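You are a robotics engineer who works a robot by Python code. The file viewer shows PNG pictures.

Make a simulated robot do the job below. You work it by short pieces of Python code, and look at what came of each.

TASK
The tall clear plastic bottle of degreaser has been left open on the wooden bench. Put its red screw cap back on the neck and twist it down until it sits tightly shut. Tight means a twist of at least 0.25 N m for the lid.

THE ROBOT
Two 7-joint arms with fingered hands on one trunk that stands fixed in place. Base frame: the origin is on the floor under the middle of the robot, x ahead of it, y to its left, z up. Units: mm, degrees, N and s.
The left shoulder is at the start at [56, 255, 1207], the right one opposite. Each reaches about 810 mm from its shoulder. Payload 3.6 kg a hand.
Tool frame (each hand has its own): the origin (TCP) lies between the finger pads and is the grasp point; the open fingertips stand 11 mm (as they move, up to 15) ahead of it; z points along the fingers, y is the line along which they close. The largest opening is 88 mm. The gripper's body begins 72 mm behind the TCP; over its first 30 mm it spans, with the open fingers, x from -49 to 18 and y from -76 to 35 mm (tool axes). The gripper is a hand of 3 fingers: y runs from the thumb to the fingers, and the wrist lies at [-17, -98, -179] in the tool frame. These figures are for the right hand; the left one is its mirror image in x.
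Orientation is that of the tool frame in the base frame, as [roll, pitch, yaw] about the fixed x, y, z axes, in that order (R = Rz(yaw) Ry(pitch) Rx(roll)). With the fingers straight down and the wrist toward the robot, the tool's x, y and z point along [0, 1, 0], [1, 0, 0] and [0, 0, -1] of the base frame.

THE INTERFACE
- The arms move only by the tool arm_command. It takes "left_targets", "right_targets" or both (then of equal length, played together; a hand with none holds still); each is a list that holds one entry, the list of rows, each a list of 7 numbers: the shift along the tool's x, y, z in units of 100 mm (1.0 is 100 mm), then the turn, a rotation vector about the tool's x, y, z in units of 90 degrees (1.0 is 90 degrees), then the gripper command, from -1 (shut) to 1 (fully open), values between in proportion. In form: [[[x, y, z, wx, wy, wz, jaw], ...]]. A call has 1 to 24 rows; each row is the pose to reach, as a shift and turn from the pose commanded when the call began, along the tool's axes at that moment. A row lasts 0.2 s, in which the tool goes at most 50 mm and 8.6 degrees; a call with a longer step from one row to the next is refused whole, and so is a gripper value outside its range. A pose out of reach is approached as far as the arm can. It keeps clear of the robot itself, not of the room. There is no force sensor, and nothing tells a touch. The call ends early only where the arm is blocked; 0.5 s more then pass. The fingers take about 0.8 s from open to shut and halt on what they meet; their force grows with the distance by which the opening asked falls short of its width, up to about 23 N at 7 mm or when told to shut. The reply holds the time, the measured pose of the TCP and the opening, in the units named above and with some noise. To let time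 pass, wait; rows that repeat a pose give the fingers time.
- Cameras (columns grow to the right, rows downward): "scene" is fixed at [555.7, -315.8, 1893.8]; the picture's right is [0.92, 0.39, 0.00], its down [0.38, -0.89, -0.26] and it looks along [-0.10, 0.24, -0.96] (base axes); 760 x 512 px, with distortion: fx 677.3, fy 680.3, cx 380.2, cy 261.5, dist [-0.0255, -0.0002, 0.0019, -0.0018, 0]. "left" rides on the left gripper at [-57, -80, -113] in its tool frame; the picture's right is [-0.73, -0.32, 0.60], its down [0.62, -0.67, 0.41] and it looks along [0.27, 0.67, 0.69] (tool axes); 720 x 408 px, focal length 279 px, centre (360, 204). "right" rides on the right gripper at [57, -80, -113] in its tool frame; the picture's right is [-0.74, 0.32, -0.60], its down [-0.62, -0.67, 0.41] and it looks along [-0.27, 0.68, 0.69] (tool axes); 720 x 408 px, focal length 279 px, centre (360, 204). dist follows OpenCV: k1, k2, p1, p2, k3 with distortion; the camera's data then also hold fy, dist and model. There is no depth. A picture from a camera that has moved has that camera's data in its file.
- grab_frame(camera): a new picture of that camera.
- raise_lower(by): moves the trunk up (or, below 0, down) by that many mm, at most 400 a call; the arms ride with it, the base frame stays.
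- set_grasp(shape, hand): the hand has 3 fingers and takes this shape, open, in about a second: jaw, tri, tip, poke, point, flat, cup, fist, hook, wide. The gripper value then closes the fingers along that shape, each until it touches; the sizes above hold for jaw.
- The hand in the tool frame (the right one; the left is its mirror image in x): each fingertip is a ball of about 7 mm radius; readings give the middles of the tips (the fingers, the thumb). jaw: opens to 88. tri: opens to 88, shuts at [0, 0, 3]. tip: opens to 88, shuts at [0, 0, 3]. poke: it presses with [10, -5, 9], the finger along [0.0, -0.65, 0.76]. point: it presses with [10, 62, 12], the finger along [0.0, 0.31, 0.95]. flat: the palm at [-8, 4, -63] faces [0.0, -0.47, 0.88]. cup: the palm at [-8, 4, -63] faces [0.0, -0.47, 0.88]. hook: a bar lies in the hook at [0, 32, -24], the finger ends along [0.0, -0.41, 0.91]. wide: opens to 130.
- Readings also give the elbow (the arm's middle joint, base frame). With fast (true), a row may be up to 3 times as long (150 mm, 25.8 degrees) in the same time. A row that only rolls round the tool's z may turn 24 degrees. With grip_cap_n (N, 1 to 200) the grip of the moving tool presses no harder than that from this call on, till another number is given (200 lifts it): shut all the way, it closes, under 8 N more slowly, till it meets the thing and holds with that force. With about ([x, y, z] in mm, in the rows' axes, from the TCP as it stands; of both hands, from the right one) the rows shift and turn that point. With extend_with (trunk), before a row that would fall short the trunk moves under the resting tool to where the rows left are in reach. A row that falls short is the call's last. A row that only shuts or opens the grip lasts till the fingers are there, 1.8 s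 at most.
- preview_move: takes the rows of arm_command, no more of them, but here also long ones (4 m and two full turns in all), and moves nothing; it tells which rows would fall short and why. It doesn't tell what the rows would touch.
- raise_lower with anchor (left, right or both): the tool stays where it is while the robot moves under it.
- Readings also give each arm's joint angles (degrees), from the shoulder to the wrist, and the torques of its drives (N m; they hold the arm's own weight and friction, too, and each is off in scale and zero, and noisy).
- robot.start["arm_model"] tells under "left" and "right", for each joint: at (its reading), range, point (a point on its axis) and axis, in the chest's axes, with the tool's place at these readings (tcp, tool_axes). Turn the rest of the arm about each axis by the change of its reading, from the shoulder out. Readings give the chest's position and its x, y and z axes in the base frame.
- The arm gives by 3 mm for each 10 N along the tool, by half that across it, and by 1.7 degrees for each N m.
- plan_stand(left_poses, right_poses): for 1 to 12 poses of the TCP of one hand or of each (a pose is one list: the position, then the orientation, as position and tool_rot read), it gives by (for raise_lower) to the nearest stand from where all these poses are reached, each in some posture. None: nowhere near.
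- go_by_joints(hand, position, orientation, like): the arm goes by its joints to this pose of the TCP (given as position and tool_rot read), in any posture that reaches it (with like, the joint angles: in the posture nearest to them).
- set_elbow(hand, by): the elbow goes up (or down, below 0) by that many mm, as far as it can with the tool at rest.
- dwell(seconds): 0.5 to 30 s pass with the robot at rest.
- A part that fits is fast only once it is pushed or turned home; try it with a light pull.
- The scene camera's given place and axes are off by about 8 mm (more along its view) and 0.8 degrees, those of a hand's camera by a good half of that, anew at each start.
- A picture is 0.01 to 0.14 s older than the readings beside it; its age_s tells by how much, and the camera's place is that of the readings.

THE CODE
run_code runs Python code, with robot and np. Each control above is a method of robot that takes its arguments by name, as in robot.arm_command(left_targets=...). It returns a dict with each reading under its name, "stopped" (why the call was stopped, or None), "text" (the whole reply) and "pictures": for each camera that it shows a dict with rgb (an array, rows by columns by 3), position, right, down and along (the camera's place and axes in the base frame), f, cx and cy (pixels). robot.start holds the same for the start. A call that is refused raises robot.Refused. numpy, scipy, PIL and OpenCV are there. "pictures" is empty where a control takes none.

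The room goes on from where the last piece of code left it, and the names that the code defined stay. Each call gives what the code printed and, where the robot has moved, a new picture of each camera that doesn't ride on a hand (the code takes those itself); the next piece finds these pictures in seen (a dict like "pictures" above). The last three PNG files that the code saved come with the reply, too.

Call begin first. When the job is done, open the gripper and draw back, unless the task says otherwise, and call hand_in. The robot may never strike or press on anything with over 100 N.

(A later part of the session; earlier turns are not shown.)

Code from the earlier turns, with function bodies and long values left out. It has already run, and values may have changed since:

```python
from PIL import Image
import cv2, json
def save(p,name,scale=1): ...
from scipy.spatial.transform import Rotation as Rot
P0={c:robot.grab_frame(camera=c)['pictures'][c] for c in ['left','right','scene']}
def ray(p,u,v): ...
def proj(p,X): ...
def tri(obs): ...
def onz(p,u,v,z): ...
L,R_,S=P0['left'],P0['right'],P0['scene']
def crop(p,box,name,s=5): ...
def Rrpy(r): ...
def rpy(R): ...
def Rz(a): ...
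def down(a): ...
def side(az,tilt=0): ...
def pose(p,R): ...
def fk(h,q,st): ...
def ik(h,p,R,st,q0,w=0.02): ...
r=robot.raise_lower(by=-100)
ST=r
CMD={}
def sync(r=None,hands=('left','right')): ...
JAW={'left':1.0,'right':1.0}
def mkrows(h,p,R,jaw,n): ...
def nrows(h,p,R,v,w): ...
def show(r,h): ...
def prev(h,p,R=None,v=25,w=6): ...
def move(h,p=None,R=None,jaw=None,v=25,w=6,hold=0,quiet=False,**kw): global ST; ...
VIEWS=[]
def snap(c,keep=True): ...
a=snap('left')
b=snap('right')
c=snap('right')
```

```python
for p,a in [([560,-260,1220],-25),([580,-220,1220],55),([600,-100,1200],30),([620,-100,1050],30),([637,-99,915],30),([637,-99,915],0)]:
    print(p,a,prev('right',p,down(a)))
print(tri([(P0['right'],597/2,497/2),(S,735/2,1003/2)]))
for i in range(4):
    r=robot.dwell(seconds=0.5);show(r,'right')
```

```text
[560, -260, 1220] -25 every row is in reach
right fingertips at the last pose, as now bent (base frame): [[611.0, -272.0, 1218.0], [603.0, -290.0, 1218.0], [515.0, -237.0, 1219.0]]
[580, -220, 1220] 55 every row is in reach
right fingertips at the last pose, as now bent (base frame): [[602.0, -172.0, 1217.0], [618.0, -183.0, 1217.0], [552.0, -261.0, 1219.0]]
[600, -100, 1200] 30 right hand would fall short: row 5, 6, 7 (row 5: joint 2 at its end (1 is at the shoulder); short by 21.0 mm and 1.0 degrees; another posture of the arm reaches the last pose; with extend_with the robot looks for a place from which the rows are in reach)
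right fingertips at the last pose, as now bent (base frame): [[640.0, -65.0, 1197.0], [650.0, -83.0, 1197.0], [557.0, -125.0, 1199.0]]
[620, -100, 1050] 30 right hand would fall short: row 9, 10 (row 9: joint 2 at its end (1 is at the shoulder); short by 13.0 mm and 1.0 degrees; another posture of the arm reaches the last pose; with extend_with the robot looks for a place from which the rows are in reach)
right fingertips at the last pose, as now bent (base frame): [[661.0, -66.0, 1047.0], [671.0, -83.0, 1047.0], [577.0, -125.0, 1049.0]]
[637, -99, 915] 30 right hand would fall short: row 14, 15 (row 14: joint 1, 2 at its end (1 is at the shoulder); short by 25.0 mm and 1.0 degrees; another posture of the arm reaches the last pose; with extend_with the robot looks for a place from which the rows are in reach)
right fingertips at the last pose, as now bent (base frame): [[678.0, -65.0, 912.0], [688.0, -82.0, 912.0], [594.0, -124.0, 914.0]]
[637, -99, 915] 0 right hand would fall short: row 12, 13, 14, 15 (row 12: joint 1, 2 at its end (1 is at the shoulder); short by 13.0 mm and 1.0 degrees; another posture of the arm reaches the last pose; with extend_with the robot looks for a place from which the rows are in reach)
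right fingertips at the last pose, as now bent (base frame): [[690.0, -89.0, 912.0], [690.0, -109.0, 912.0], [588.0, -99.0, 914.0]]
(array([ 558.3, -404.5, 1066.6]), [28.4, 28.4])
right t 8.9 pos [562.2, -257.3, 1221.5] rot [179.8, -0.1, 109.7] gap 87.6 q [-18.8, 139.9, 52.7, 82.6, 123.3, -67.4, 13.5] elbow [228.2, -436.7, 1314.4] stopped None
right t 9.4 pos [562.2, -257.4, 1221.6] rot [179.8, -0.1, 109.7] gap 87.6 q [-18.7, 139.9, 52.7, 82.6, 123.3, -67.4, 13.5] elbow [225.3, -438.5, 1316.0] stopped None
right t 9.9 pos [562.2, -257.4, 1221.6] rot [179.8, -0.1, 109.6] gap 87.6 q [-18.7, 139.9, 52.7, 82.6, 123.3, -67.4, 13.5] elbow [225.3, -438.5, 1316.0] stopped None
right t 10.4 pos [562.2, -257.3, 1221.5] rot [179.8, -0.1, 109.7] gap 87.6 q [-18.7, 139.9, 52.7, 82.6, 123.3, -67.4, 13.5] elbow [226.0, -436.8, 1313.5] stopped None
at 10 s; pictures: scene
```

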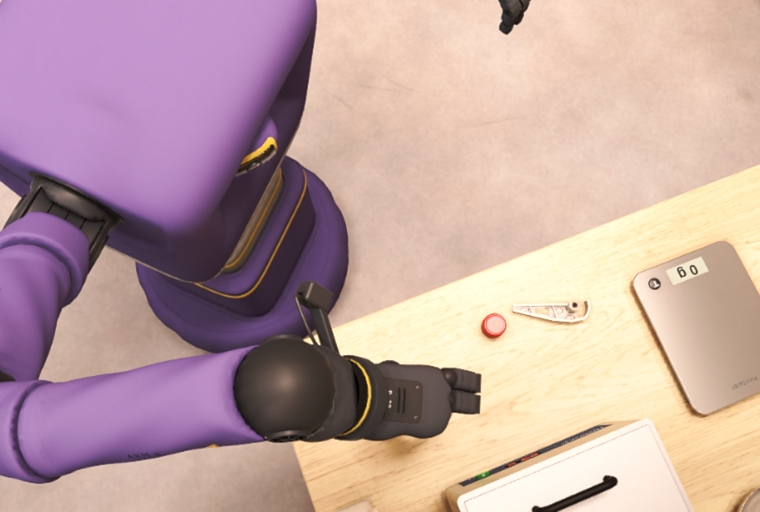

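```python
sync(r,['right'])
move('right',[560,-260,1220],down(-25));a=snap('right')
move('right',[580,-220,1220],down(55));b=snap('right')
move('right',[470,-330,1300],down(10));c=snap('right')
save(a,'a.png',1.5);save(b,'b.png',1.5);save(c,'c.png',1.5)
for p,a in [([470,-280,1290],20),([600,-100,1200],30),([637,-99,915],30),([581,-250,1140],60),([581,-250,1140],0),([581,-250,1140],-30)]:
    q,e=ik('right',np.array(p),down(a),ST,np.array([100,30,-60,80,70,-90,20.]))
    print(p,a,q,e,fk('right',q,ST)[2][3].round())
```

```text
right t 12.6 pos [558.7, -261.9, 1219.1] rot [179.9, 0.4, 65.0] gap 87.6 q [-23.5, 144.3, 63.2, 86.7, 98.1, -88.8, 66.3] elbow [246.9, -415.1, 1316.3] stopped None
   err [-1.3 -1.9 -0.9] 0.41
right t 15.8 pos [579.2, -219.9, 1219.0] rot [-179.5, 0.2, 145.2] gap 87.6 q [-42.9, 143.4, 84.6, 64.4, 124.4, -83.4, -21.3] elbow [303.4, -418.2, 1260.4] stopped None
   err [-0.8  0.1 -1. ] 0.57
right t 18.0 pos [469.0, -331.6, 1299.5] rot [179.9, 0.0, 100.2] gap 87.6 q [-17.2, 127.4, 76.1, 83.9, 109.8, -95.3, 23.0] elbow [191.4, -486.4, 1287.1] stopped None
   err [-1.  -1.6 -0.5] 0.22
[470, -280, 1290] 20 [ 127.   44.  -50.   86.   90. -115.   26.] 0.0 [ 295. -453. 1224.]
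[600, -100, 1200] 30 [115.  18. -56.  70.  75. -97.  20.] 0.0 [ 379. -326. 1192.]
[637, -99, 915] 30 [ 83.  27. -65.  86.  59. -71.  24.] 0.0 [ 370. -371. 1025.]
[581, -250, 1140] 60 [ 102.   38.  -45.   74.   93. -100.  -21.] 0.0 [ 347. -429. 1128.]
[581, -250, 1140] 0 [ 106.   41.  -56.   94.   67. -103.   43.] 0.0 [ 338. -439. 1141.]
[581, -250, 1140] -30 [ 112.   37.  -65.   93.   61. -115.   72.] 0.0 [ 346. -420. 1165.]
at 18 s; pictures: scene, a.png, b.png, c.png
```

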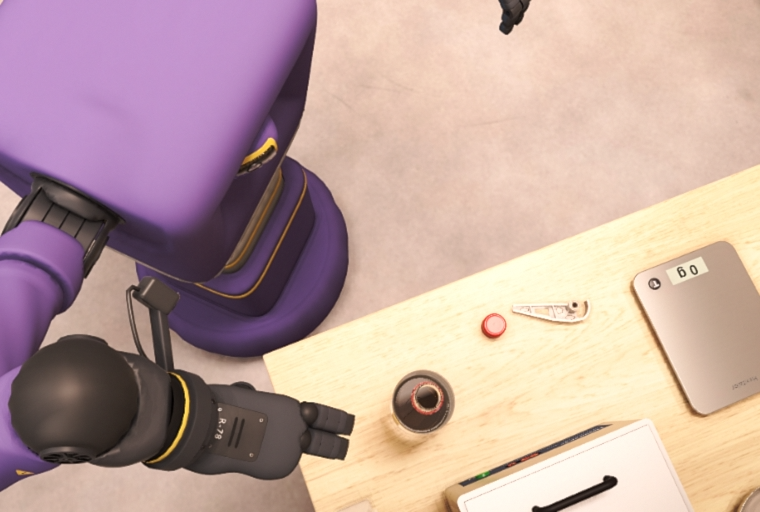

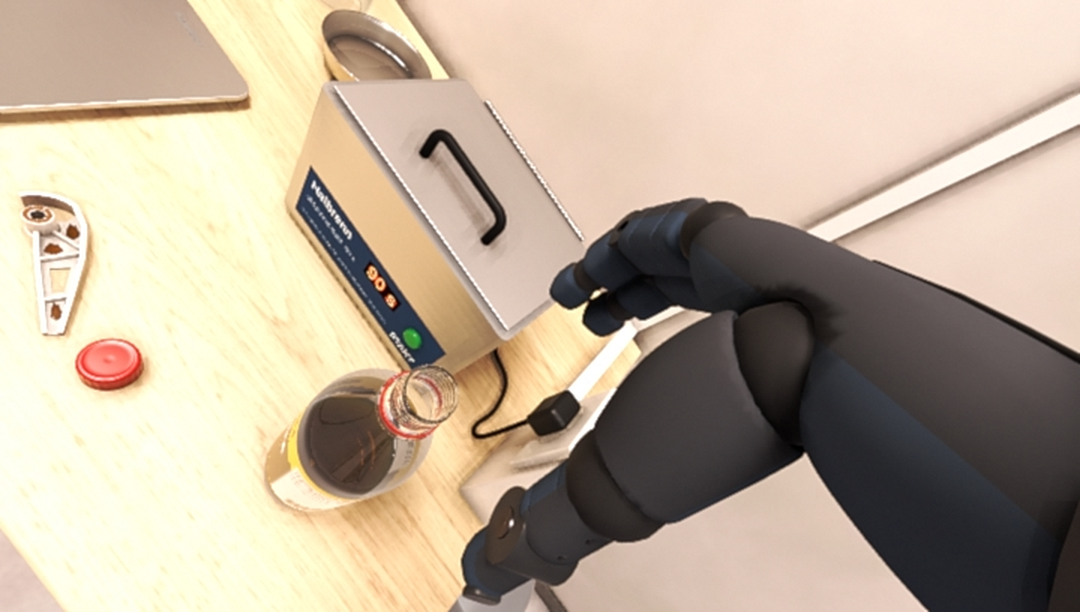

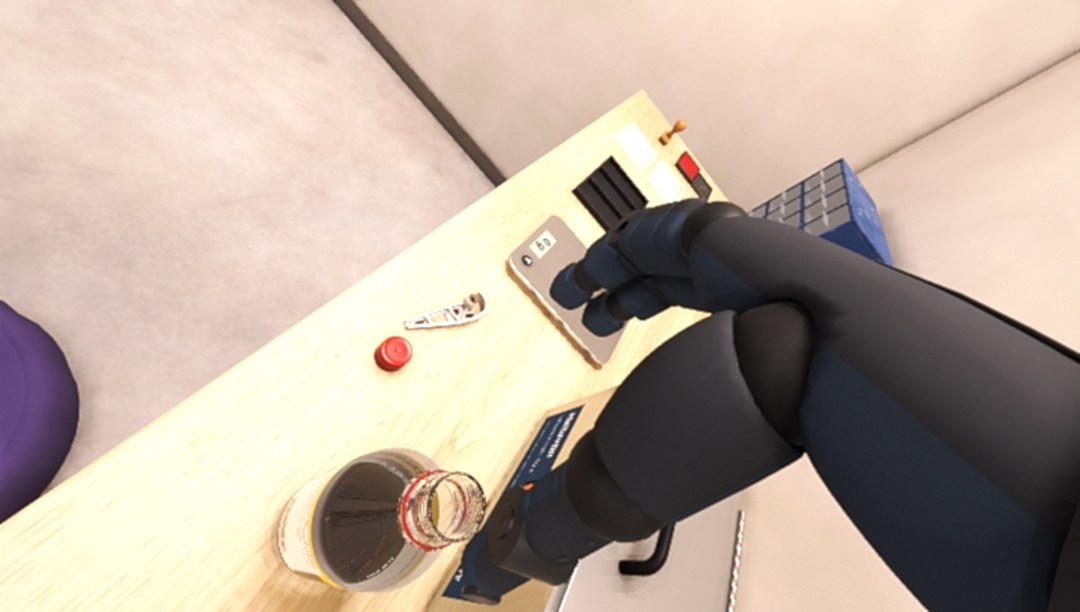

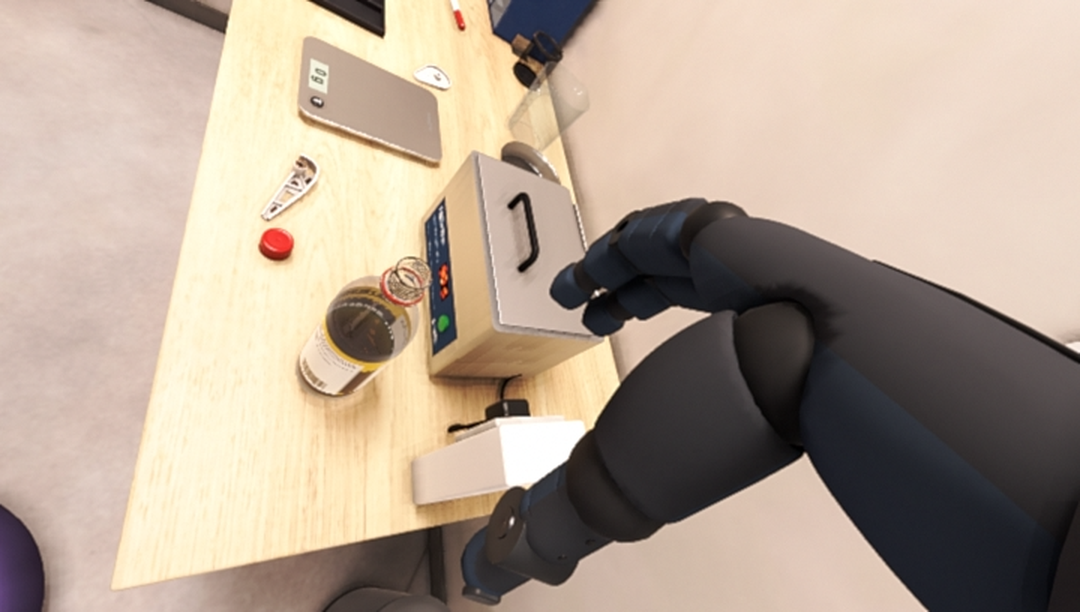

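```python
print('post',tri([(P0['right'],597/2,497/2),(c,505/1.5,485/1.5)]),tri([(P0['right'],583/2,432/2),(c,497/1.5,422/1.5)]))
q,e=ik('right',np.array([540,-220,1280]),down(15),ST,np.array([125,30,-60,80,70,-100,20.]));print(q,e)
try:
    r=robot.go_by_joints(hand='right',position=[540,-220,1280],orientation=[180,0,105],like=[float(v) for v in q]);ST=r
    print(r['text']);sync(r,['right'])
except robot.Refused as ex: print(ex)
```

```text
post (array([ 528.1, -422.6, 1108.2]), [0.1, 0.1]) (array([ 565.2, -388.6, 1105.3]), [0.9, 0.9])
[ 126.   32.  -56.   76.   81. -109.   28.] 0.0
it found no way there; nothing moved
at 18 s; pictures: scene
```

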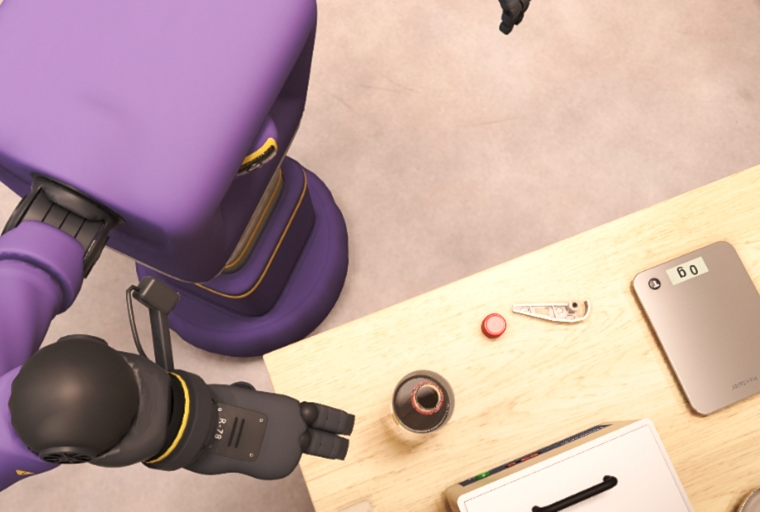

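```python
qn=np.array(ST['right_joint angles'])
def dev(qa,qb):
    P=np.array([fk('right',qa+(qb-qa)*s,ST)[0] for s in np.linspace(0,1,21)])
    a,b=P[0],P[-1];d=b-a
    s=np.clip((P-a)@d/max(d@d,1e-6),0,1)
    return np.linalg.norm(P-a-s[:,None]*d,axis=1).max().round(),(P[:,2].min()-min(a[2],b[2])).round(),P[:,0].max().round()
print(dev(qn,q))
for p in ([420,-420,1250],[380,-480,1220],[350,-520,1200],[330,-560,1180],[400,-560,1220]):
  for a in (0,25):
    qa,ea=ik('right',np.array(p),down(a),ST,qn)
    qb,eb=ik('right',np.array(p),down(a),ST,np.array([100,70,-40,100,100,-100,20.]))
    print(p,a,qa,ea,qb,eb,dev(qa,qb),prev('right',p,down(a))[:30])
```

```text
(np.float64(278.0), np.float64(-140.0), np.float64(551.0))
[420, -420, 1250] 0 [ -13.  110.   74.   97.  102. -101.   26.] 0.0 [ 132.   68.  -60.   97.   91. -115.   28.] 0.0 (np.float64(125.0), np.float64(-61.0), np.float64(421.0)) every row is in reach
right fi
[420, -420, 1250] 25 [-17. 110.  77.  89. 113. -99.   1.] 0.0 [ 122.   66.  -47.   89.   99. -115.    6.] 0.0 (np.float64(134.0), np.float64(-63.0), np.float64(421.0)) every row is in reach
right fi
[380, -480, 1220] 0 [ -11.   98.   78.  100.   98. -107.   19.] 0.0 [ 124.   80.  -52.  100.   92. -115.   19.] 0.0 (np.float64(51.0), np.float64(-28.0), np.float64(380.0)) every row is in reach
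right fi
[380, -480, 1220] 25 [ -14.   99.   78.   91.  110. -105.   -6.] 0.0 [ 116.   78.  -43.   91.  102. -115.   -3.] 0.0 (np.float64(60.0), np.float64(-32.0), np.float64(381.0)) every row is in reach
right fi
[350, -520, 1200] 0 [ -11.   91.   81.  100.   95. -112.   12.] 0.0 [ 106.   88.  -35.  100.   93. -114.   12.] 0.0 (np.float64(8.0), np.float64(-4.0), np.float64(351.0)) every row is in reach
right fi
[350, -520, 1200] 25 [ -13.   92.   80.   91.  108. -111.  -11.] 0.0 [ 105.   86.  -34.   91.  104. -115.  -10.] 0.0 (np.float64(17.0), np.float64(-8.0), np.float64(349.0)) every row is in reach
right fi
[330, -560, 1180] 0 [ -12.   86.   84.   98.   91. -115.    4.] 0.0 [ 104.   97.  -38.   98.   97. -108.    4.] 0.0 (np.float64(31.0), np.float64(0.0), np.float64(347.0)) every row is in reach
right fi
[330, -560, 1180] 25 [ -13.   88.   82.   87.  104. -115.  -18.] 0.0 [ 104.   93.  -38.   87.  107. -112.  -19.] 0.0 (np.float64(13.0), np.float64(0.0), np.float64(338.0)) every row is in reach
right fi
[400, -560, 1220] 0 [ -12.   99.   75.   83.   93. -105.    2.] 0.0 [ 119.   78.  -46.   83.   82. -115.    1.] 0.0 (np.float64(70.0), np.float64(-44.0), np.float64(400.0)) every row is in reach
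right fi
[400, -560, 1220] 25 [ -16.  103.   76.   70.  106. -107.  -24.] 0.0 [ 130.   76.  -60.   71.   96. -115.  -22.] 0.0 (np.float64(95.0), np.float64(-60.0), np.float64(402.0)) every row is in reach
right fi
at 18 s; pictures: scene
```

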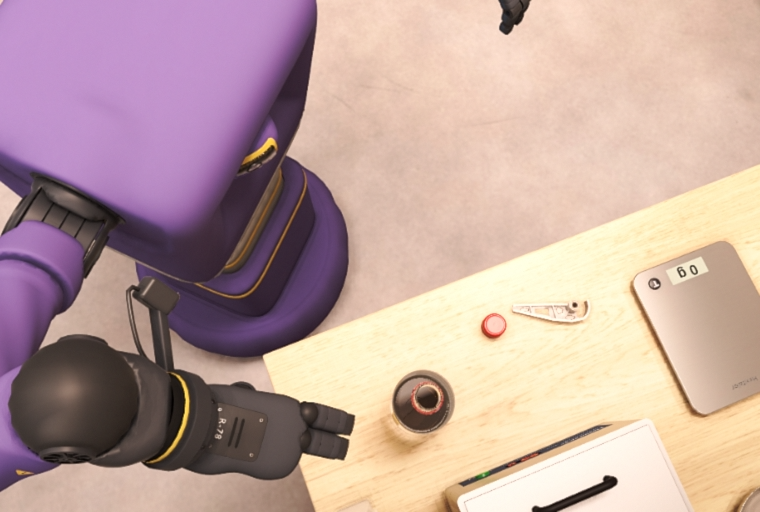

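```python
move('right',[350,-510,1205],down(5))
q,e=ik('right',np.array([360,-470,1210]),down(5),ST,np.array([110,75,-45,100,95,-108,15.]));print(q,e,dev(np.array(ST['right_joint angles']),q))
try:
    r=robot.go_by_joints(hand='right',position=[360,-470,1210],orientation=[180,0,95],like=[float(v) for v in q]);ST=r
    print(r['text']);sync(r,['right'])
except robot.Refused as ex: print(ex)
```

```text
right t 20.6 pos [349.9, -513.6, 1204.6] rot [179.9, 0.1, 95.3] gap 87.6 q [-2.9, 91.9, 73.2, 99.5, 98.4, -111.6, 9.0] elbow [103.7, -566.5, 1137.0] stopped None
   err [-0.1 -3.6 -0.4] 0.33
[ 115.   83.  -41.  104.   97. -115.   18.] 0.0 (np.float64(13.0), np.float64(-12.0), np.float64(357.0))
t: 24.8
left_position: [448.7, 230.6, 1150.4]
left_tool_rot: [180.0, 0.3, 70.3]
left_finger_gap: 87.8
left_shape: jaw
left_fingertips: [[-10.8, 50.8, 3.2], [10.5, 51.6, 2.7], [-0.1, -51.3, 0.1]]
left_joint angles: [118.7, 57.5, -63.2, 118.6, 94.0, -94.8, 43.8]
left_joint torques: [8.8, -0.77, 5.14, -1.44, -0.35, 0.23, -0.14]
left_elbow: [267.0, 502.8, 1172.6]
right_position: [361.9, -469.5, 1209.6]
right_tool_rot: [-179.8, 0.0, 95.1]
right_finger_gap: 87.6
right_shape: jaw
right_fingertips: [[10.7, 51.2, 3.5], [-10.0, 50.6, 3.3], [0.0, -51.5, 1.2]]
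right_joint angles: [46.0, 132.0, -11.0, 104.4, 133.1, -70.9, -1.4]
right_joint torques: [2.14, 6.23, 6.48, -2.5, 0.05, 0.37, 0.08]
right_elbow: [-8.4, -489.0, 1282.4]
trunk travel left (down, up): [-245.0, 512.0]
chest position: [72.1, -0.5, 1103.0]
chest axes: [[0.9834, 0.0, -0.1812], [0.0, 1.0, 0.0003], [0.1812, -0.0003, 0.9834]]
at 25 s; pictures: scene
```

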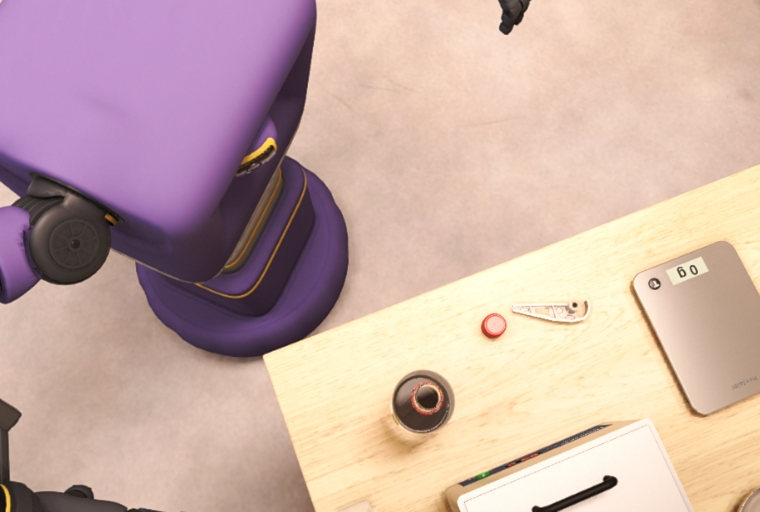

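```python
def Ry(a): return Rot.from_euler('y',a,degrees=True).as_matrix()
qn=np.array(ST['right_joint angles'])
for p,R in [([400,-440,1170],Ry(-20)@down(10)),([400,-400,1200],Ry(-30)@down(10)),([420,-350,1200],Ry(-30)@down(10))]:
    q,e=ik('right',np.array(p),R,ST,np.array([90,65,-30,110,90,-90,15.]));print(p,q,e,dev(qn,q),fk('right',q,ST)[2][3].round())
```

```text
[400, -440, 1170] [  58.   61.   25.  122.   78. -114.   14.] 0.0 (np.float64(16.0), np.float64(0.0), np.float64(401.0)) [ 210. -533. 1026.]
[400, -400, 1200] [  63.   61.   22.  130.   77. -108.   21.] 0.0 (np.float64(31.0), np.float64(-26.0), np.float64(399.0)) [ 218. -532. 1037.]
[420, -350, 1200] [ 90.  87. -26. 133.  83. -78.  36.] 0.0 (np.float64(46.0), np.float64(-38.0), np.float64(421.0)) [ 122. -565. 1122.]
at 25 s; pictures: none, as the robot has not moved
```

```python
p=np.array([420,-380,1200]);R=Ry(-35)@down(10)
q,e=ik('right',p,R,ST,np.array([65,50,10,125,70,-90,25.]));print(q,e,dev(qn,q),fk('right',q,ST)[2][3].round())
try:
    r=robot.go_by_joints(hand='right',position=[float(v) for v in p],orientation=[float(v) for v in rpy(R)],like=[float(v) for v in q]);ST=r
    show(r,'right');sync(r,['right'])
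except robot.Refused as ex: print(ex)
for p,a in [([500,-100,1200],-20),([637,-99,915],-30)]:
    print(p,a,prev('right',p,down(a)))
```

```text
[  61.   60.   19.  133.   71. -102.   23.] 0.0 (np.float64(40.0), np.float64(-35.0), np.float64(420.0)) [ 220. -529. 1029.]
right t 26.7 pos [420.9, -378.8, 1199.5] rot [145.3, 5.9, 98.3] gap 87.7 q [58.2, 128.8, -19.1, 133.6, 97.6, -28.7, 30.4] elbow [-31.9, -505.4, 1245.5] stopped None
[500, -100, 1200] -20 every row is in reach
right fingertips at the last pose, as now bent (base frame): [[551.0, -109.0, 1198.0], [544.0, -128.0, 1198.0], [452.0, -84.0, 1200.0]]
[637, -99, 915] -30 every row is in reach
right fingertips at the last pose, as now bent (base frame): [[685.0, -117.0, 913.0], [675.0, -134.0, 913.0], [592.0, -74.0, 915.0]]
at 27 s; pictures: scene
```

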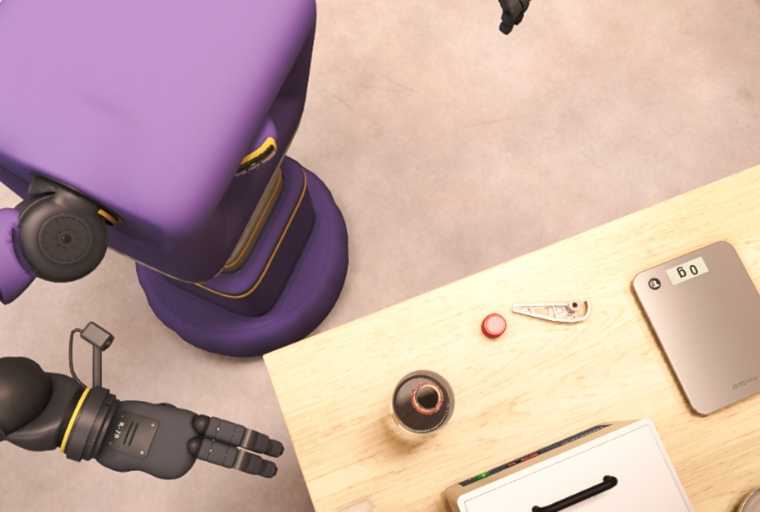

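```python
r=robot.set_elbow(hand='right',by=-200);ST=r;print(r['text'])
for p,a in [([500,-100,1200],-20),([637,-99,915],-30)]:
    print(p,a,prev('right',p,down(a)))
```

```text
t: 30.0
left_position: [448.7, 231.6, 1152.1]
left_tool_rot: [180.0, 0.3, 70.3]
left_finger_gap: 87.8
left_shape: jaw
left_fingertips: [[-10.8, 50.8, 3.2], [10.5, 51.6, 2.7], [-0.1, -51.3, 0.1]]
left_joint angles: [122.6, 57.3, -64.7, 117.6, 95.9, -95.1, 43.8]
left_joint torques: [8.17, -0.67, 4.9, -1.31, -0.43, 0.29, -0.09]
left_elbow: [264.1, 503.4, 1171.8]
right_position: [419.3, -379.0, 1200.3]
right_tool_rot: [145.4, 5.8, 98.2]
right_finger_gap: 87.7
right_shape: jaw
right_fingertips: [[10.7, 51.2, 3.5], [-10.0, 50.6, 3.3], [0.0, -51.5, 1.2]]
right_joint angles: [121.1, 94.9, -56.7, 132.3, 85.3, -70.3, 30.4]
right_joint torques: [3.48, -2.45, 5.22, -1.56, -0.42, 0.48, 0.1]
right_elbow: [85.1, -568.3, 1100.5]
right hand out of reach, approached as far as the arm can: row 1
trunk travel left (down, up): [-245.0, 512.0]
chest position: [76.8, -0.9, 1092.3]
chest axes: [[0.9814, 0.0001, -0.1921], [0.0, 1.0, 0.0004], [0.1921, -0.0004, 0.9814]]
[500, -100, 1200] -20 every row is in reach
right fingertips at the last pose, as now bent (base frame): [[551.0, -109.0, 1198.0], [544.0, -128.0, 1198.0], [452.0, -84.0, 1200.0]]
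[637, -99, 915] -30 every row is in reach
right fingertips at the last pose, as now bent (base frame): [[685.0, -117.0, 913.0], [675.0, -134.0, 913.0], [592.0, -74.0, 915.0]]
at 30 s; pictures: scene
```

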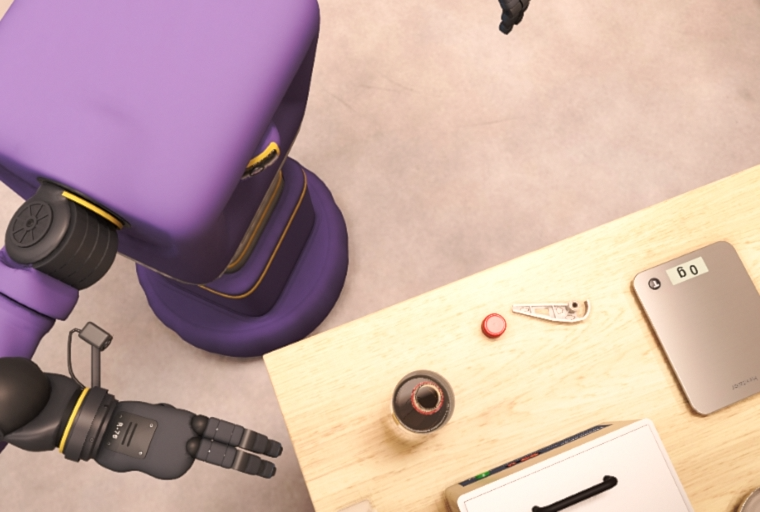

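```python
sync(r,['right'])
def clear(h,r=None,c=(581,-250)):
    r=r or ST
    _,_,P=fk(h,r[h+'_joint angles'],r);P=np.vstack([P[3],P[5],r[h+'_position']]);out=[]
    for a,b in ((P[0],P[1]),(P[1],P[2])):
        X=a+(b-a)*np.linspace(0,1,30)[:,None]
        rr=np.hypot(X[:,0]-c[0],X[:,1]-c[1])
        d1=np.hypot(np.maximum(rr-40,0),np.maximum(X[:,2]-1085,0));d2=np.hypot(np.maximum(rr-20,0),np.maximum(X[:,2]-1145,0))
        out.append(round(float(np.minimum(d1,d2).min())))
    return out
move('right',[500,-120,1220],down(-20));a=snap('right');print(clear('right'))
move('right',[570,-60,1100],down(-35));b=snap('right');print(clear('right'))
save(a,'a.png',1.5);save(b,'b.png',1.5)
```

```text
right t 33.3 pos [500.3, -121.2, 1222.0] rot [-180.0, 0.0, 70.1] gap 87.7 q [146.8, 24.4, -89.9, 90.9, 94.7, -105.0, 82.1] elbow [301.0, -355.5, 1301.7] stopped None
   err [ 0.3 -1.2  2. ] 0.1
[297, 153]
right t 35.2 pos [570.5, -59.5, 1100.2] rot [179.9, 0.1, 55.0] gap 87.7 q [134.2, 10.0, -99.1, 82.5, 86.3, -100.7, 101.3] elbow [356.8, -281.7, 1256.6] stopped None
   err [0.5 0.5 0.2] 0.14
[211, 152]
at 35 s; pictures: scene, a.png, b.png
```

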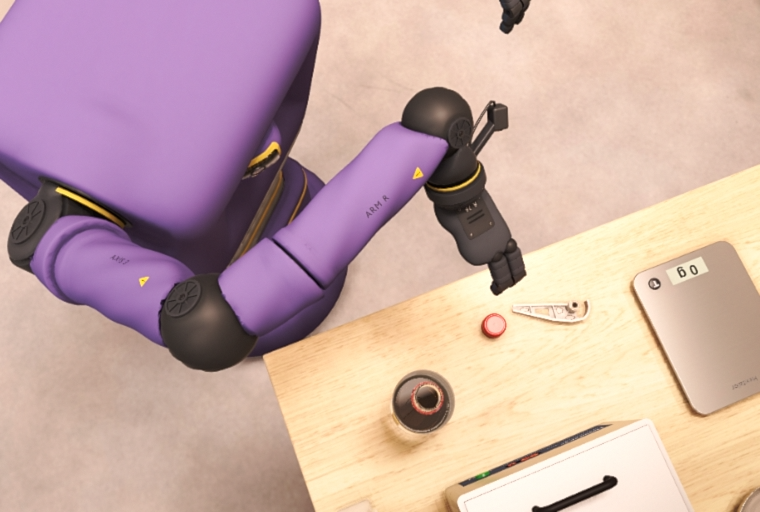

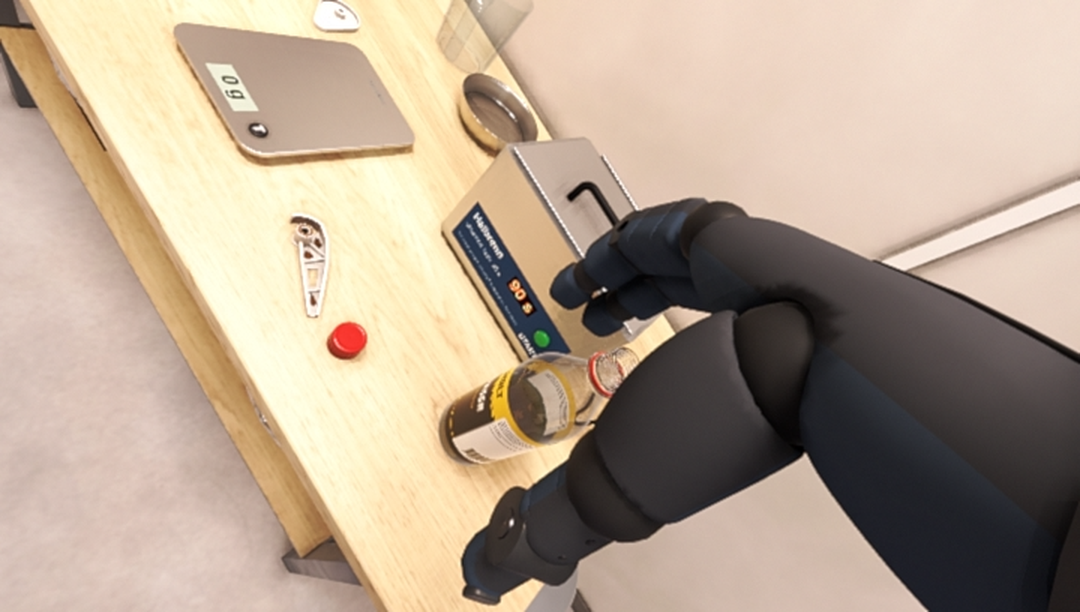

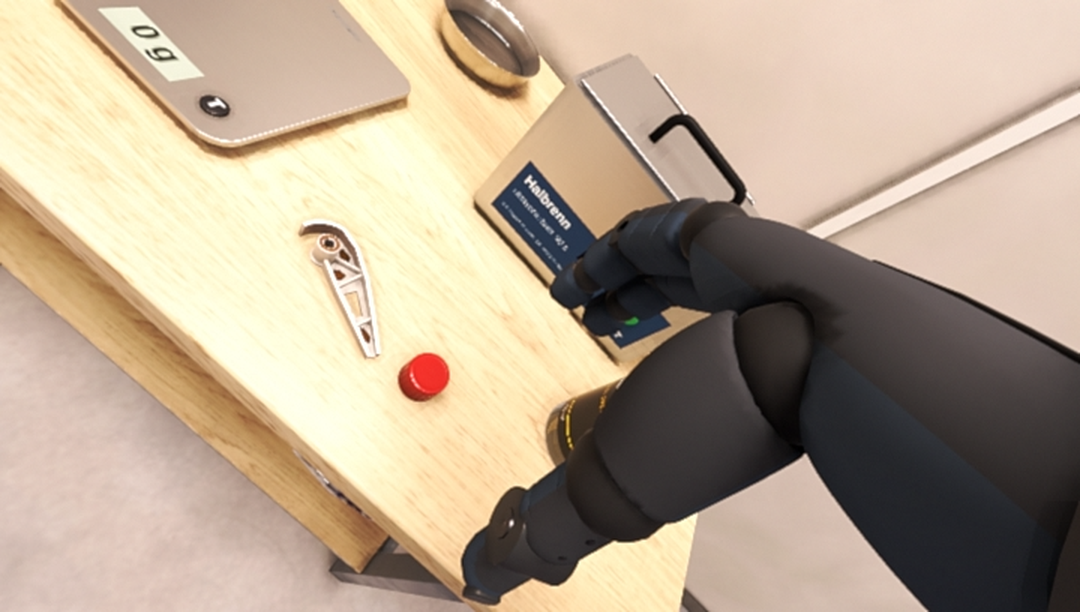

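```python
move('right',[620,-70,1060],down(10));a=snap('right');print(clear('right'))
move('right',[610,-60,1010],down(-50));b=snap('right');print(clear('right'))
move('right',[637,-99,980],down(-30));c=snap('right');print(clear('right'))
save(a,'a.png',1.5);save(b,'b.png',1.5);save(c,'c.png',1.5)
```

```text
right t 37.1 pos [620.2, -70.8, 1059.8] rot [180.0, 0.1, 100.2] gap 87.7 q [125.9, 22.4, -96.6, 85.6, 82.1, -72.8, 56.1] elbow [365.9, -348.8, 1208.3] stopped None
   err [ 0.2 -0.8 -0.2] 0.22
[137, 133]
right t 39.4 pos [611.7, -60.6, 1011.3] rot [-179.7, 0.1, 40.0] gap 87.7 q [124.6, 3.8, -104.9, 72.6, 82.6, -100.4, 112.8] elbow [385.9, -246.4, 1205.5] stopped None
   err [ 1.7 -0.6  1.3] 0.32
[162, 152]
right t 40.6 pos [637.2, -100.6, 979.8] rot [-179.8, 0.3, 59.8] gap 87.7 q [122.0, 14.8, -107.1, 82.0, 74.8, -85.4, 96.8] elbow [383.0, -308.6, 1190.7] stopped None
   err [ 0.2 -1.6 -0.2] 0.41
[119, 120]
at 41 s; pictures: scene, a.png, b.png, c.png
```

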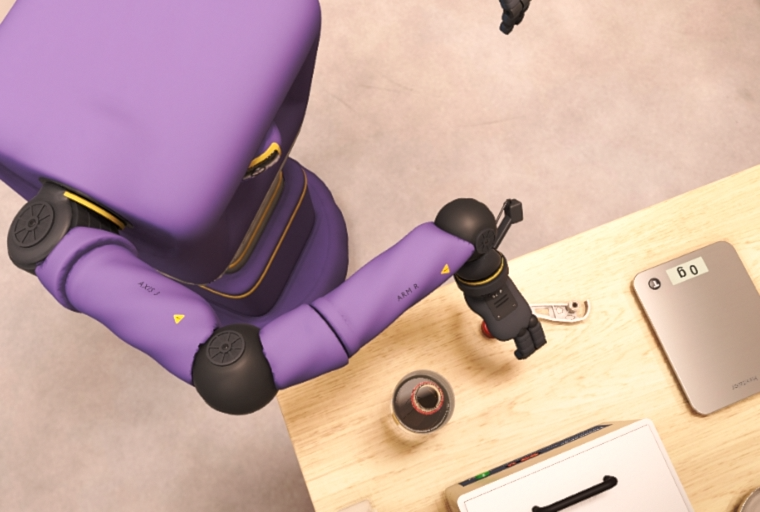

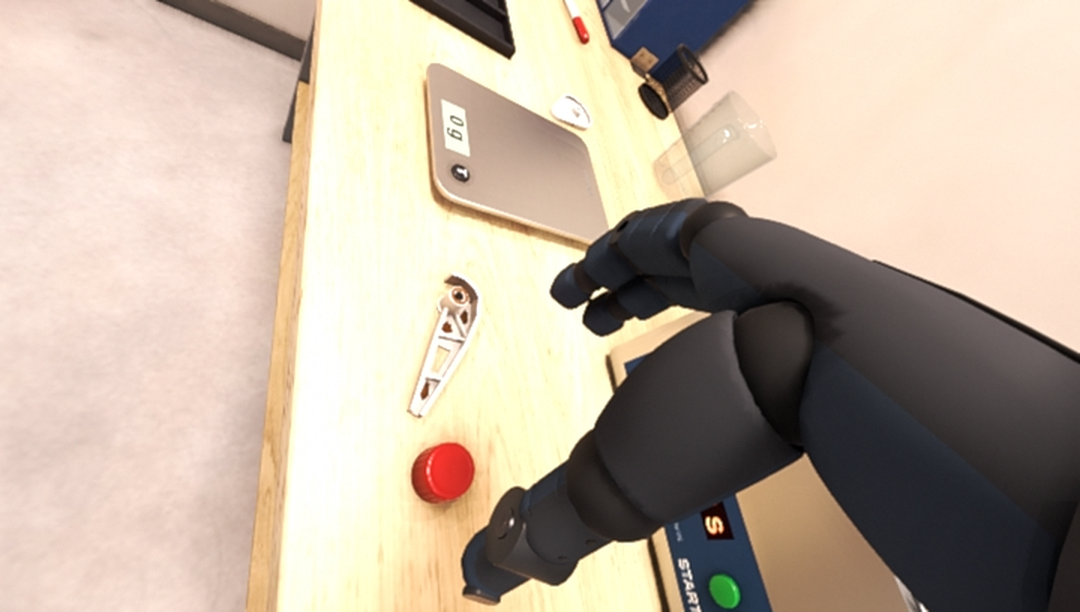

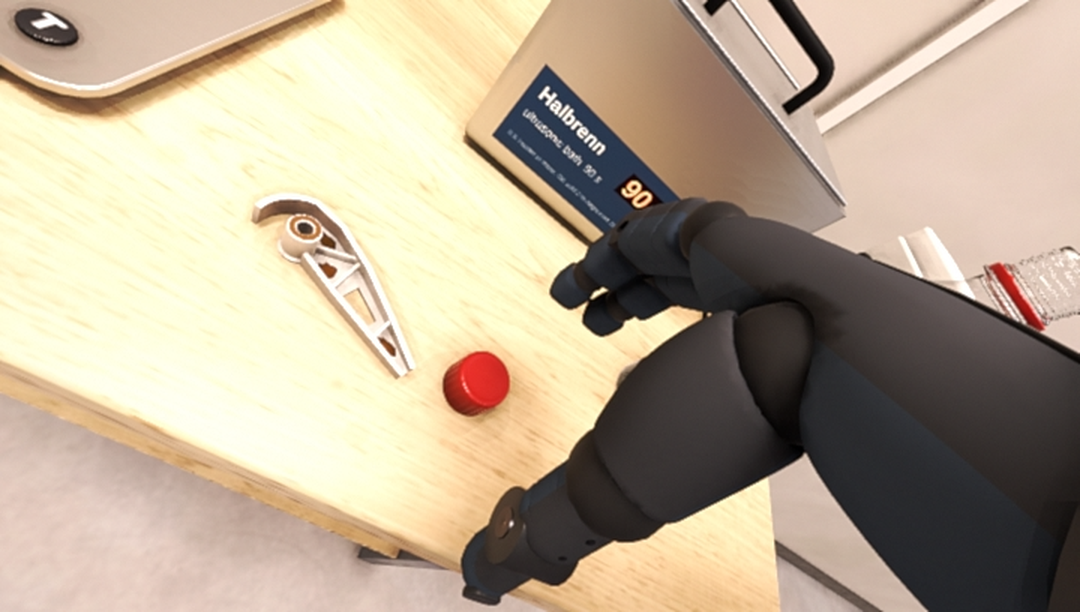

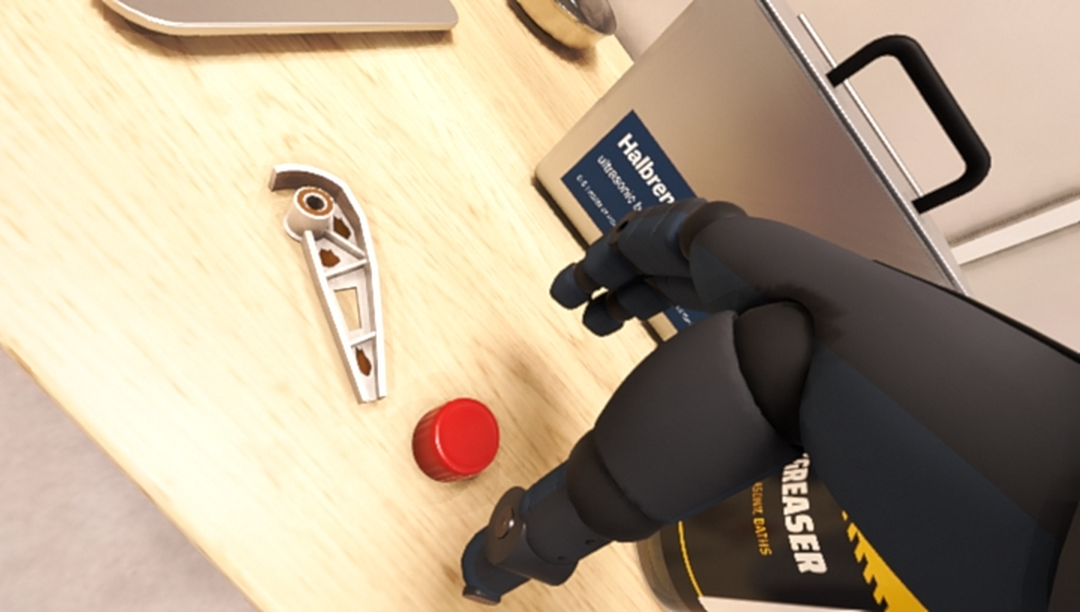

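```python
from scipy import ndimage as ndi
s=dict(P0['scene']);s['cam']='scene'
for v in VIEWS+[s]:
    for k in ('position','right','down','along'): v[k]=np.array(v[k],float)
VIEWS.append(s)
CAL={c:np.zeros(6) for c in ('left','right','scene')};ZT=900.
def cor(p,cal=None,ex=None):
    d=CAL[p['cam']] if cal is None else cal
    if ex is not None: d=d+ex
    M=np.stack([p['right'],p['down'],p['along']],1)
    U,_,Vt=np.linalg.svd(M);M=U@Vt
    q=dict(p);q['position']=p['position']+M@d[:3]
    M=M@Rot.from_rotvec(np.radians(d[3:])).as_matrix()
    q['right'],q['down'],q['along']=M.T
    return q
O=np.array([348,-264.]);EU=np.array([0.715,0.699]);EV=np.array([0.699,-0.715])
gu,gv=np.meshgrid(np.arange(0,800.),np.arange(0,420.))
def g2w(u,v,z): 
    u=np.asarray(u,float);v=np.asarray(v,float)
    xy=O+u[...,None]*EU+v[...,None]*EV
    return np.concatenate([xy,np.full(u.shape+(1,),z)],-1)
def ortho(p):
    X=g2w(gu,gv,ZT).reshape(-1,3);uv=proj(p,X).reshape(gu.shape+(2,)).astype(np.float32)
    front=((X-p['position'])@p['along']>30).reshape(gu.shape)
    im=cv2.remap(p['rgb'],uv[...,0],uv[...,1],cv2.INTER_CUBIC)
    H,W=p['rgb'].shape[:2]
    f=im.astype(float)
    m=front&(uv[...,0]>2)&(uv[...,0]<W-3)&(uv[...,1]>2)&(uv[...,1]<H-3)&(f[...,0]>200)&(f[...,1]>165)&(f[...,1]-f[...,2]>15)
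    m=ndi.binary_erosion(ndi.binary_closing(m,iterations=1),iterations=3)
    g=f[...,2]+0.5*f[...,1];mf=m.astype(float)
    hp=(ndi.gaussian_filter(g*mf,1.0)/(ndi.gaussian_filter(mf,1.0)+1e-6)-ndi.gaussian_filter(g*mf,5)/(ndi.gaussian_filter(mf,5)+1e-6))*mf
    J=np.abs(np.gradient(uv[...,0],axis=1)*np.gradient(uv[...,1],axis=0)-np.gradient(uv[...,0],axis=0)*np.gradient(uv[...,1],axis=1))
    return im,hp.astype(np.float32),m,J
OR=[ortho(cor(p)) for p in VIEWS]
print([(i,p['cam']) for i,p in enumerate(VIEWS)])
ims=[np.clip(128+o[1]*10,0,255).astype(np.uint8) for o in OR]
while len(ims)%3: ims.append(ims[0]*0)
Image.fromarray(np.vstack([np.hstack(ims[i:i+3]) for i in range(0,len(ims),3)])).resize((1600,int(280*len(ims)/3))).save('a.png')
```

```text
[(0, 'left'), (1, 'right'), (2, 'left'), (3, 'right'), (4, 'left'), (5, 'right'), (6, 'right'), (7, 'right'), (8, 'right'), (9, 'right'), (10, 'right'), (11, 'right'), (12, 'right'), (13, 'right'), (14, 'right'), (15, 'scene')]
at 41 s; pictures: a.png
```

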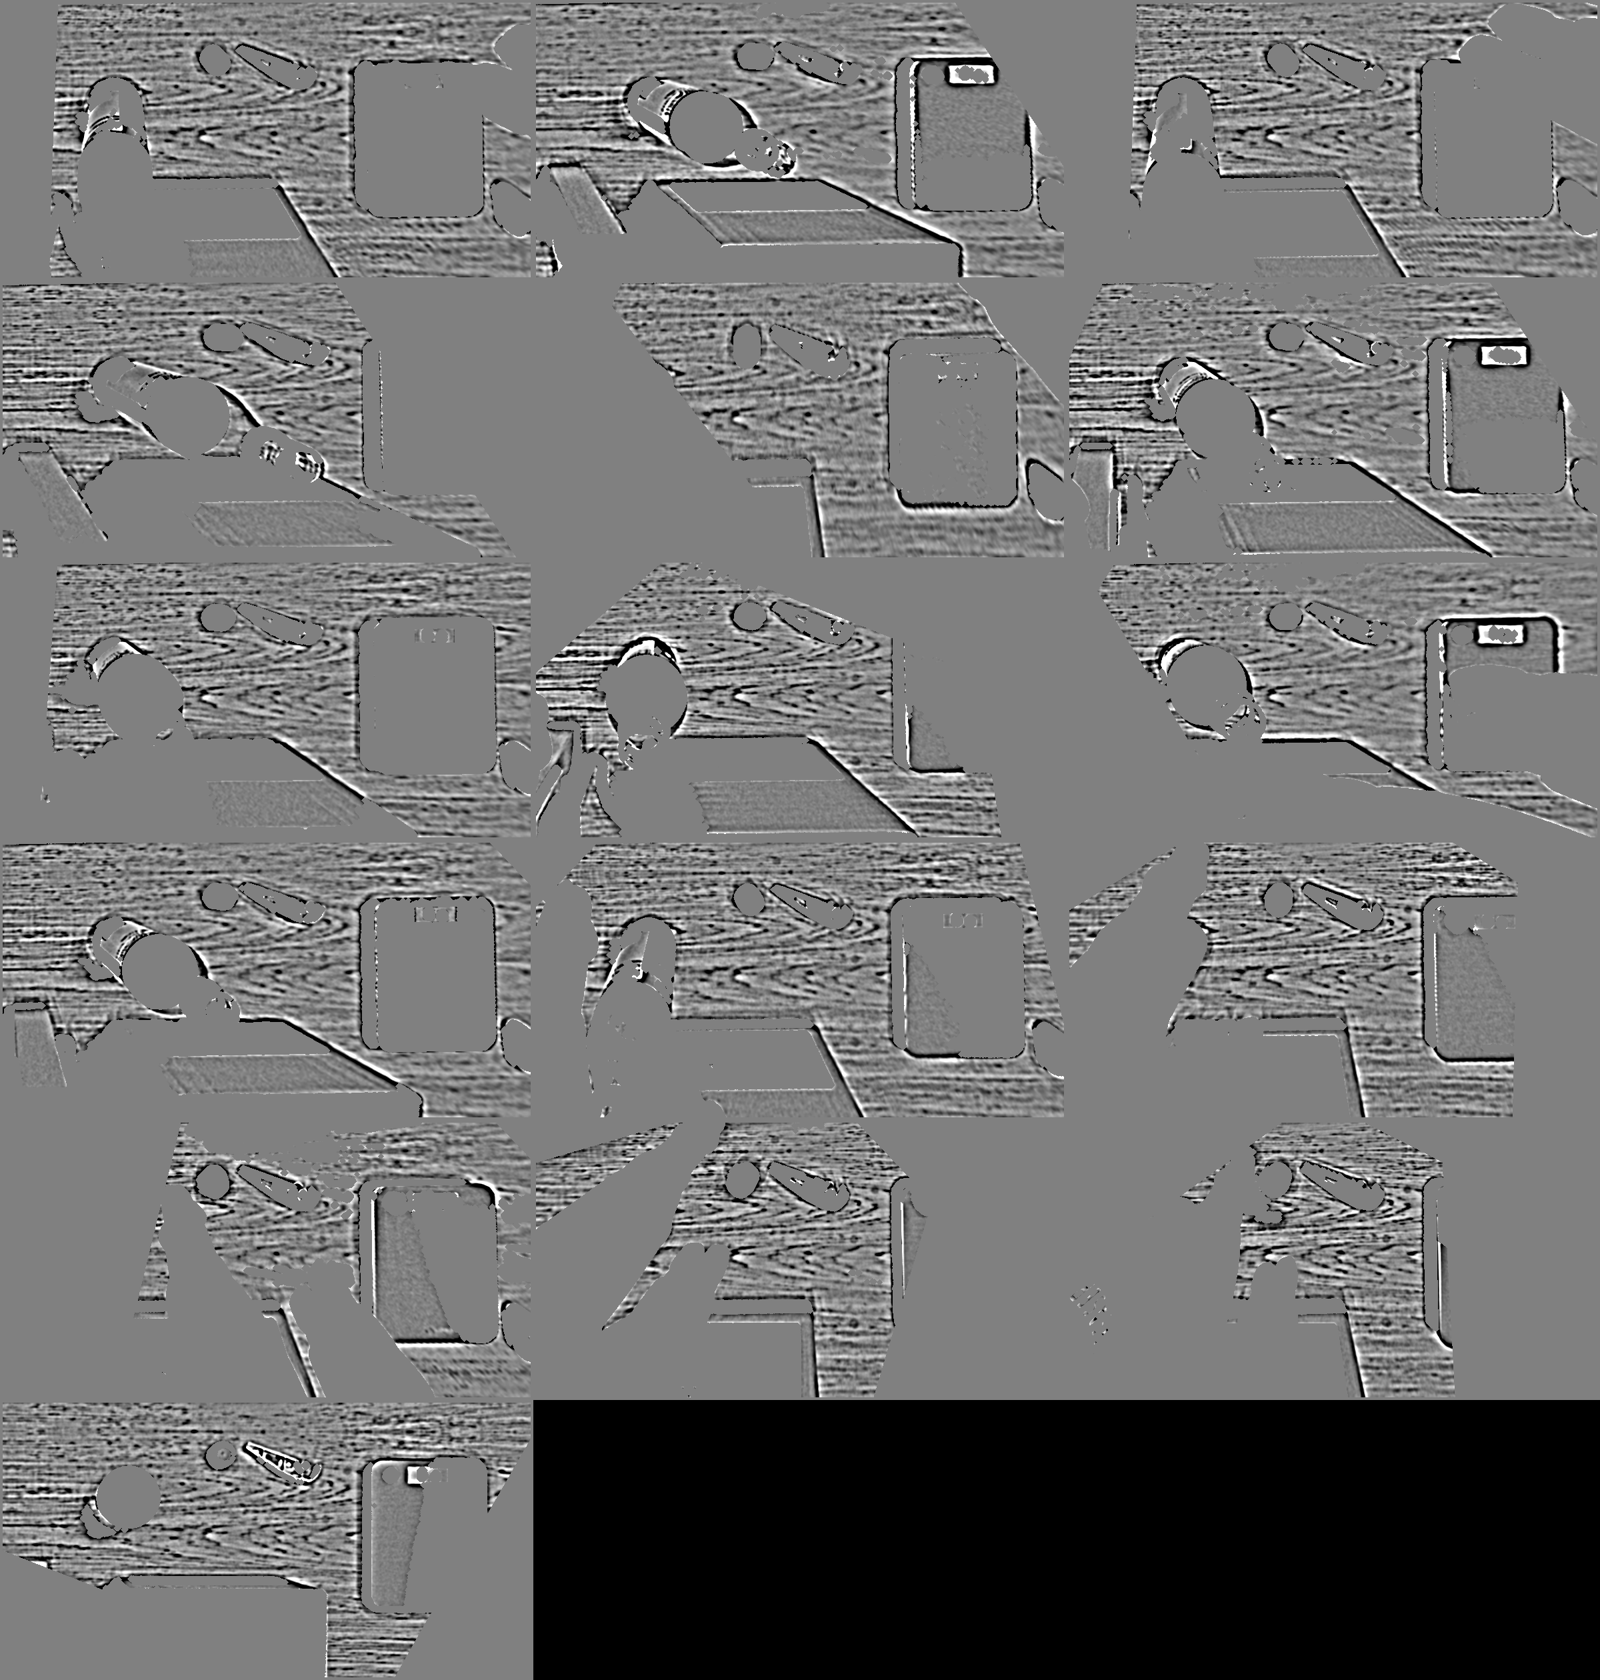

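```python
def Rx(a): return Rot.from_euler('x',a,degrees=True).as_matrix()
move('right',[600,-70,1060],down(-25));print(clear('right'))
T1=([580,-40,1090],down(-25)@Rx(25));T2=([600,-60,1080],down(-25)@Ry(28))
for p,R in (T1,T2):
    print(fk('right',ik('right',np.array(p),R,ST,np.array(ST['right_joint angles']))[0],ST)[2][[3,5]].round(),R[:,2].round(2),prev('right',p,R))
T3=([590,-70,1060],down(-25)@Rx(-25))
p,R=T3;print(fk('right',ik('right',np.array(p),R,ST,np.array(ST['right_joint angles']))[0],ST)[2][[3,5]].round(),R[:,2].round(2),prev('right',p,R))
T4=([590,-50,1080],down(-25)@Ry(-25))
p,R=T4;print(fk('right',ik('right',np.array(p),R,ST,np.array(ST['right_joint angles']))[0],ST)[2][[3,5]].round(),R[:,2].round(2),prev('right',p,R))
```

```text
right t 41.7 pos [601.8, -70.5, 1061.3] rot [179.7, 0.0, 64.9] gap 87.7 q [129.2, 13.9, -101.1, 84.7, 80.4, -91.1, 92.9] elbow [368.2, -301.0, 1234.2] stopped None
   err [ 1.8 -0.5  1.3] 0.32
[174, 141]
[[ 378. -261. 1219.]
 [ 559.  -48. 1295.]] [-0.38  0.18 -0.91] every row is in reach
right fingertips at the last pose, as now bent (base frame): [[625.0, -51.0, 1066.0], [617.0, -69.0, 1066.0], [538.0, -21.0, 1111.0]]
[[ 357. -372. 1208.]
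 [ 467. -106. 1235.]] [ 0.2   0.43 -0.88] every row is in reach
right fingertips at the last pose, as now bent (base frame): [[651.0, -73.0, 1082.0], [644.0, -89.0, 1073.0], [555.0, -39.0, 1079.0]]
[[ 363. -289. 1244.]
 [ 438.  -18. 1179.]] [ 0.38 -0.18 -0.91] every row is in reach
right fingertips at the last pose, as now bent (base frame): [[638.0, -82.0, 1079.0], [629.0, -100.0, 1079.0], [549.0, -51.0, 1038.0]]
[[ 364. -191. 1234.]
 [ 526.   49. 1250.]] [-0.18 -0.38 -0.91] every row is in reach
right fingertips at the last pose, as now bent (base frame): [[640.0, -65.0, 1073.0], [632.0, -82.0, 1082.0], [544.0, -30.0, 1079.0]]
at 42 s; pictures: scene
```

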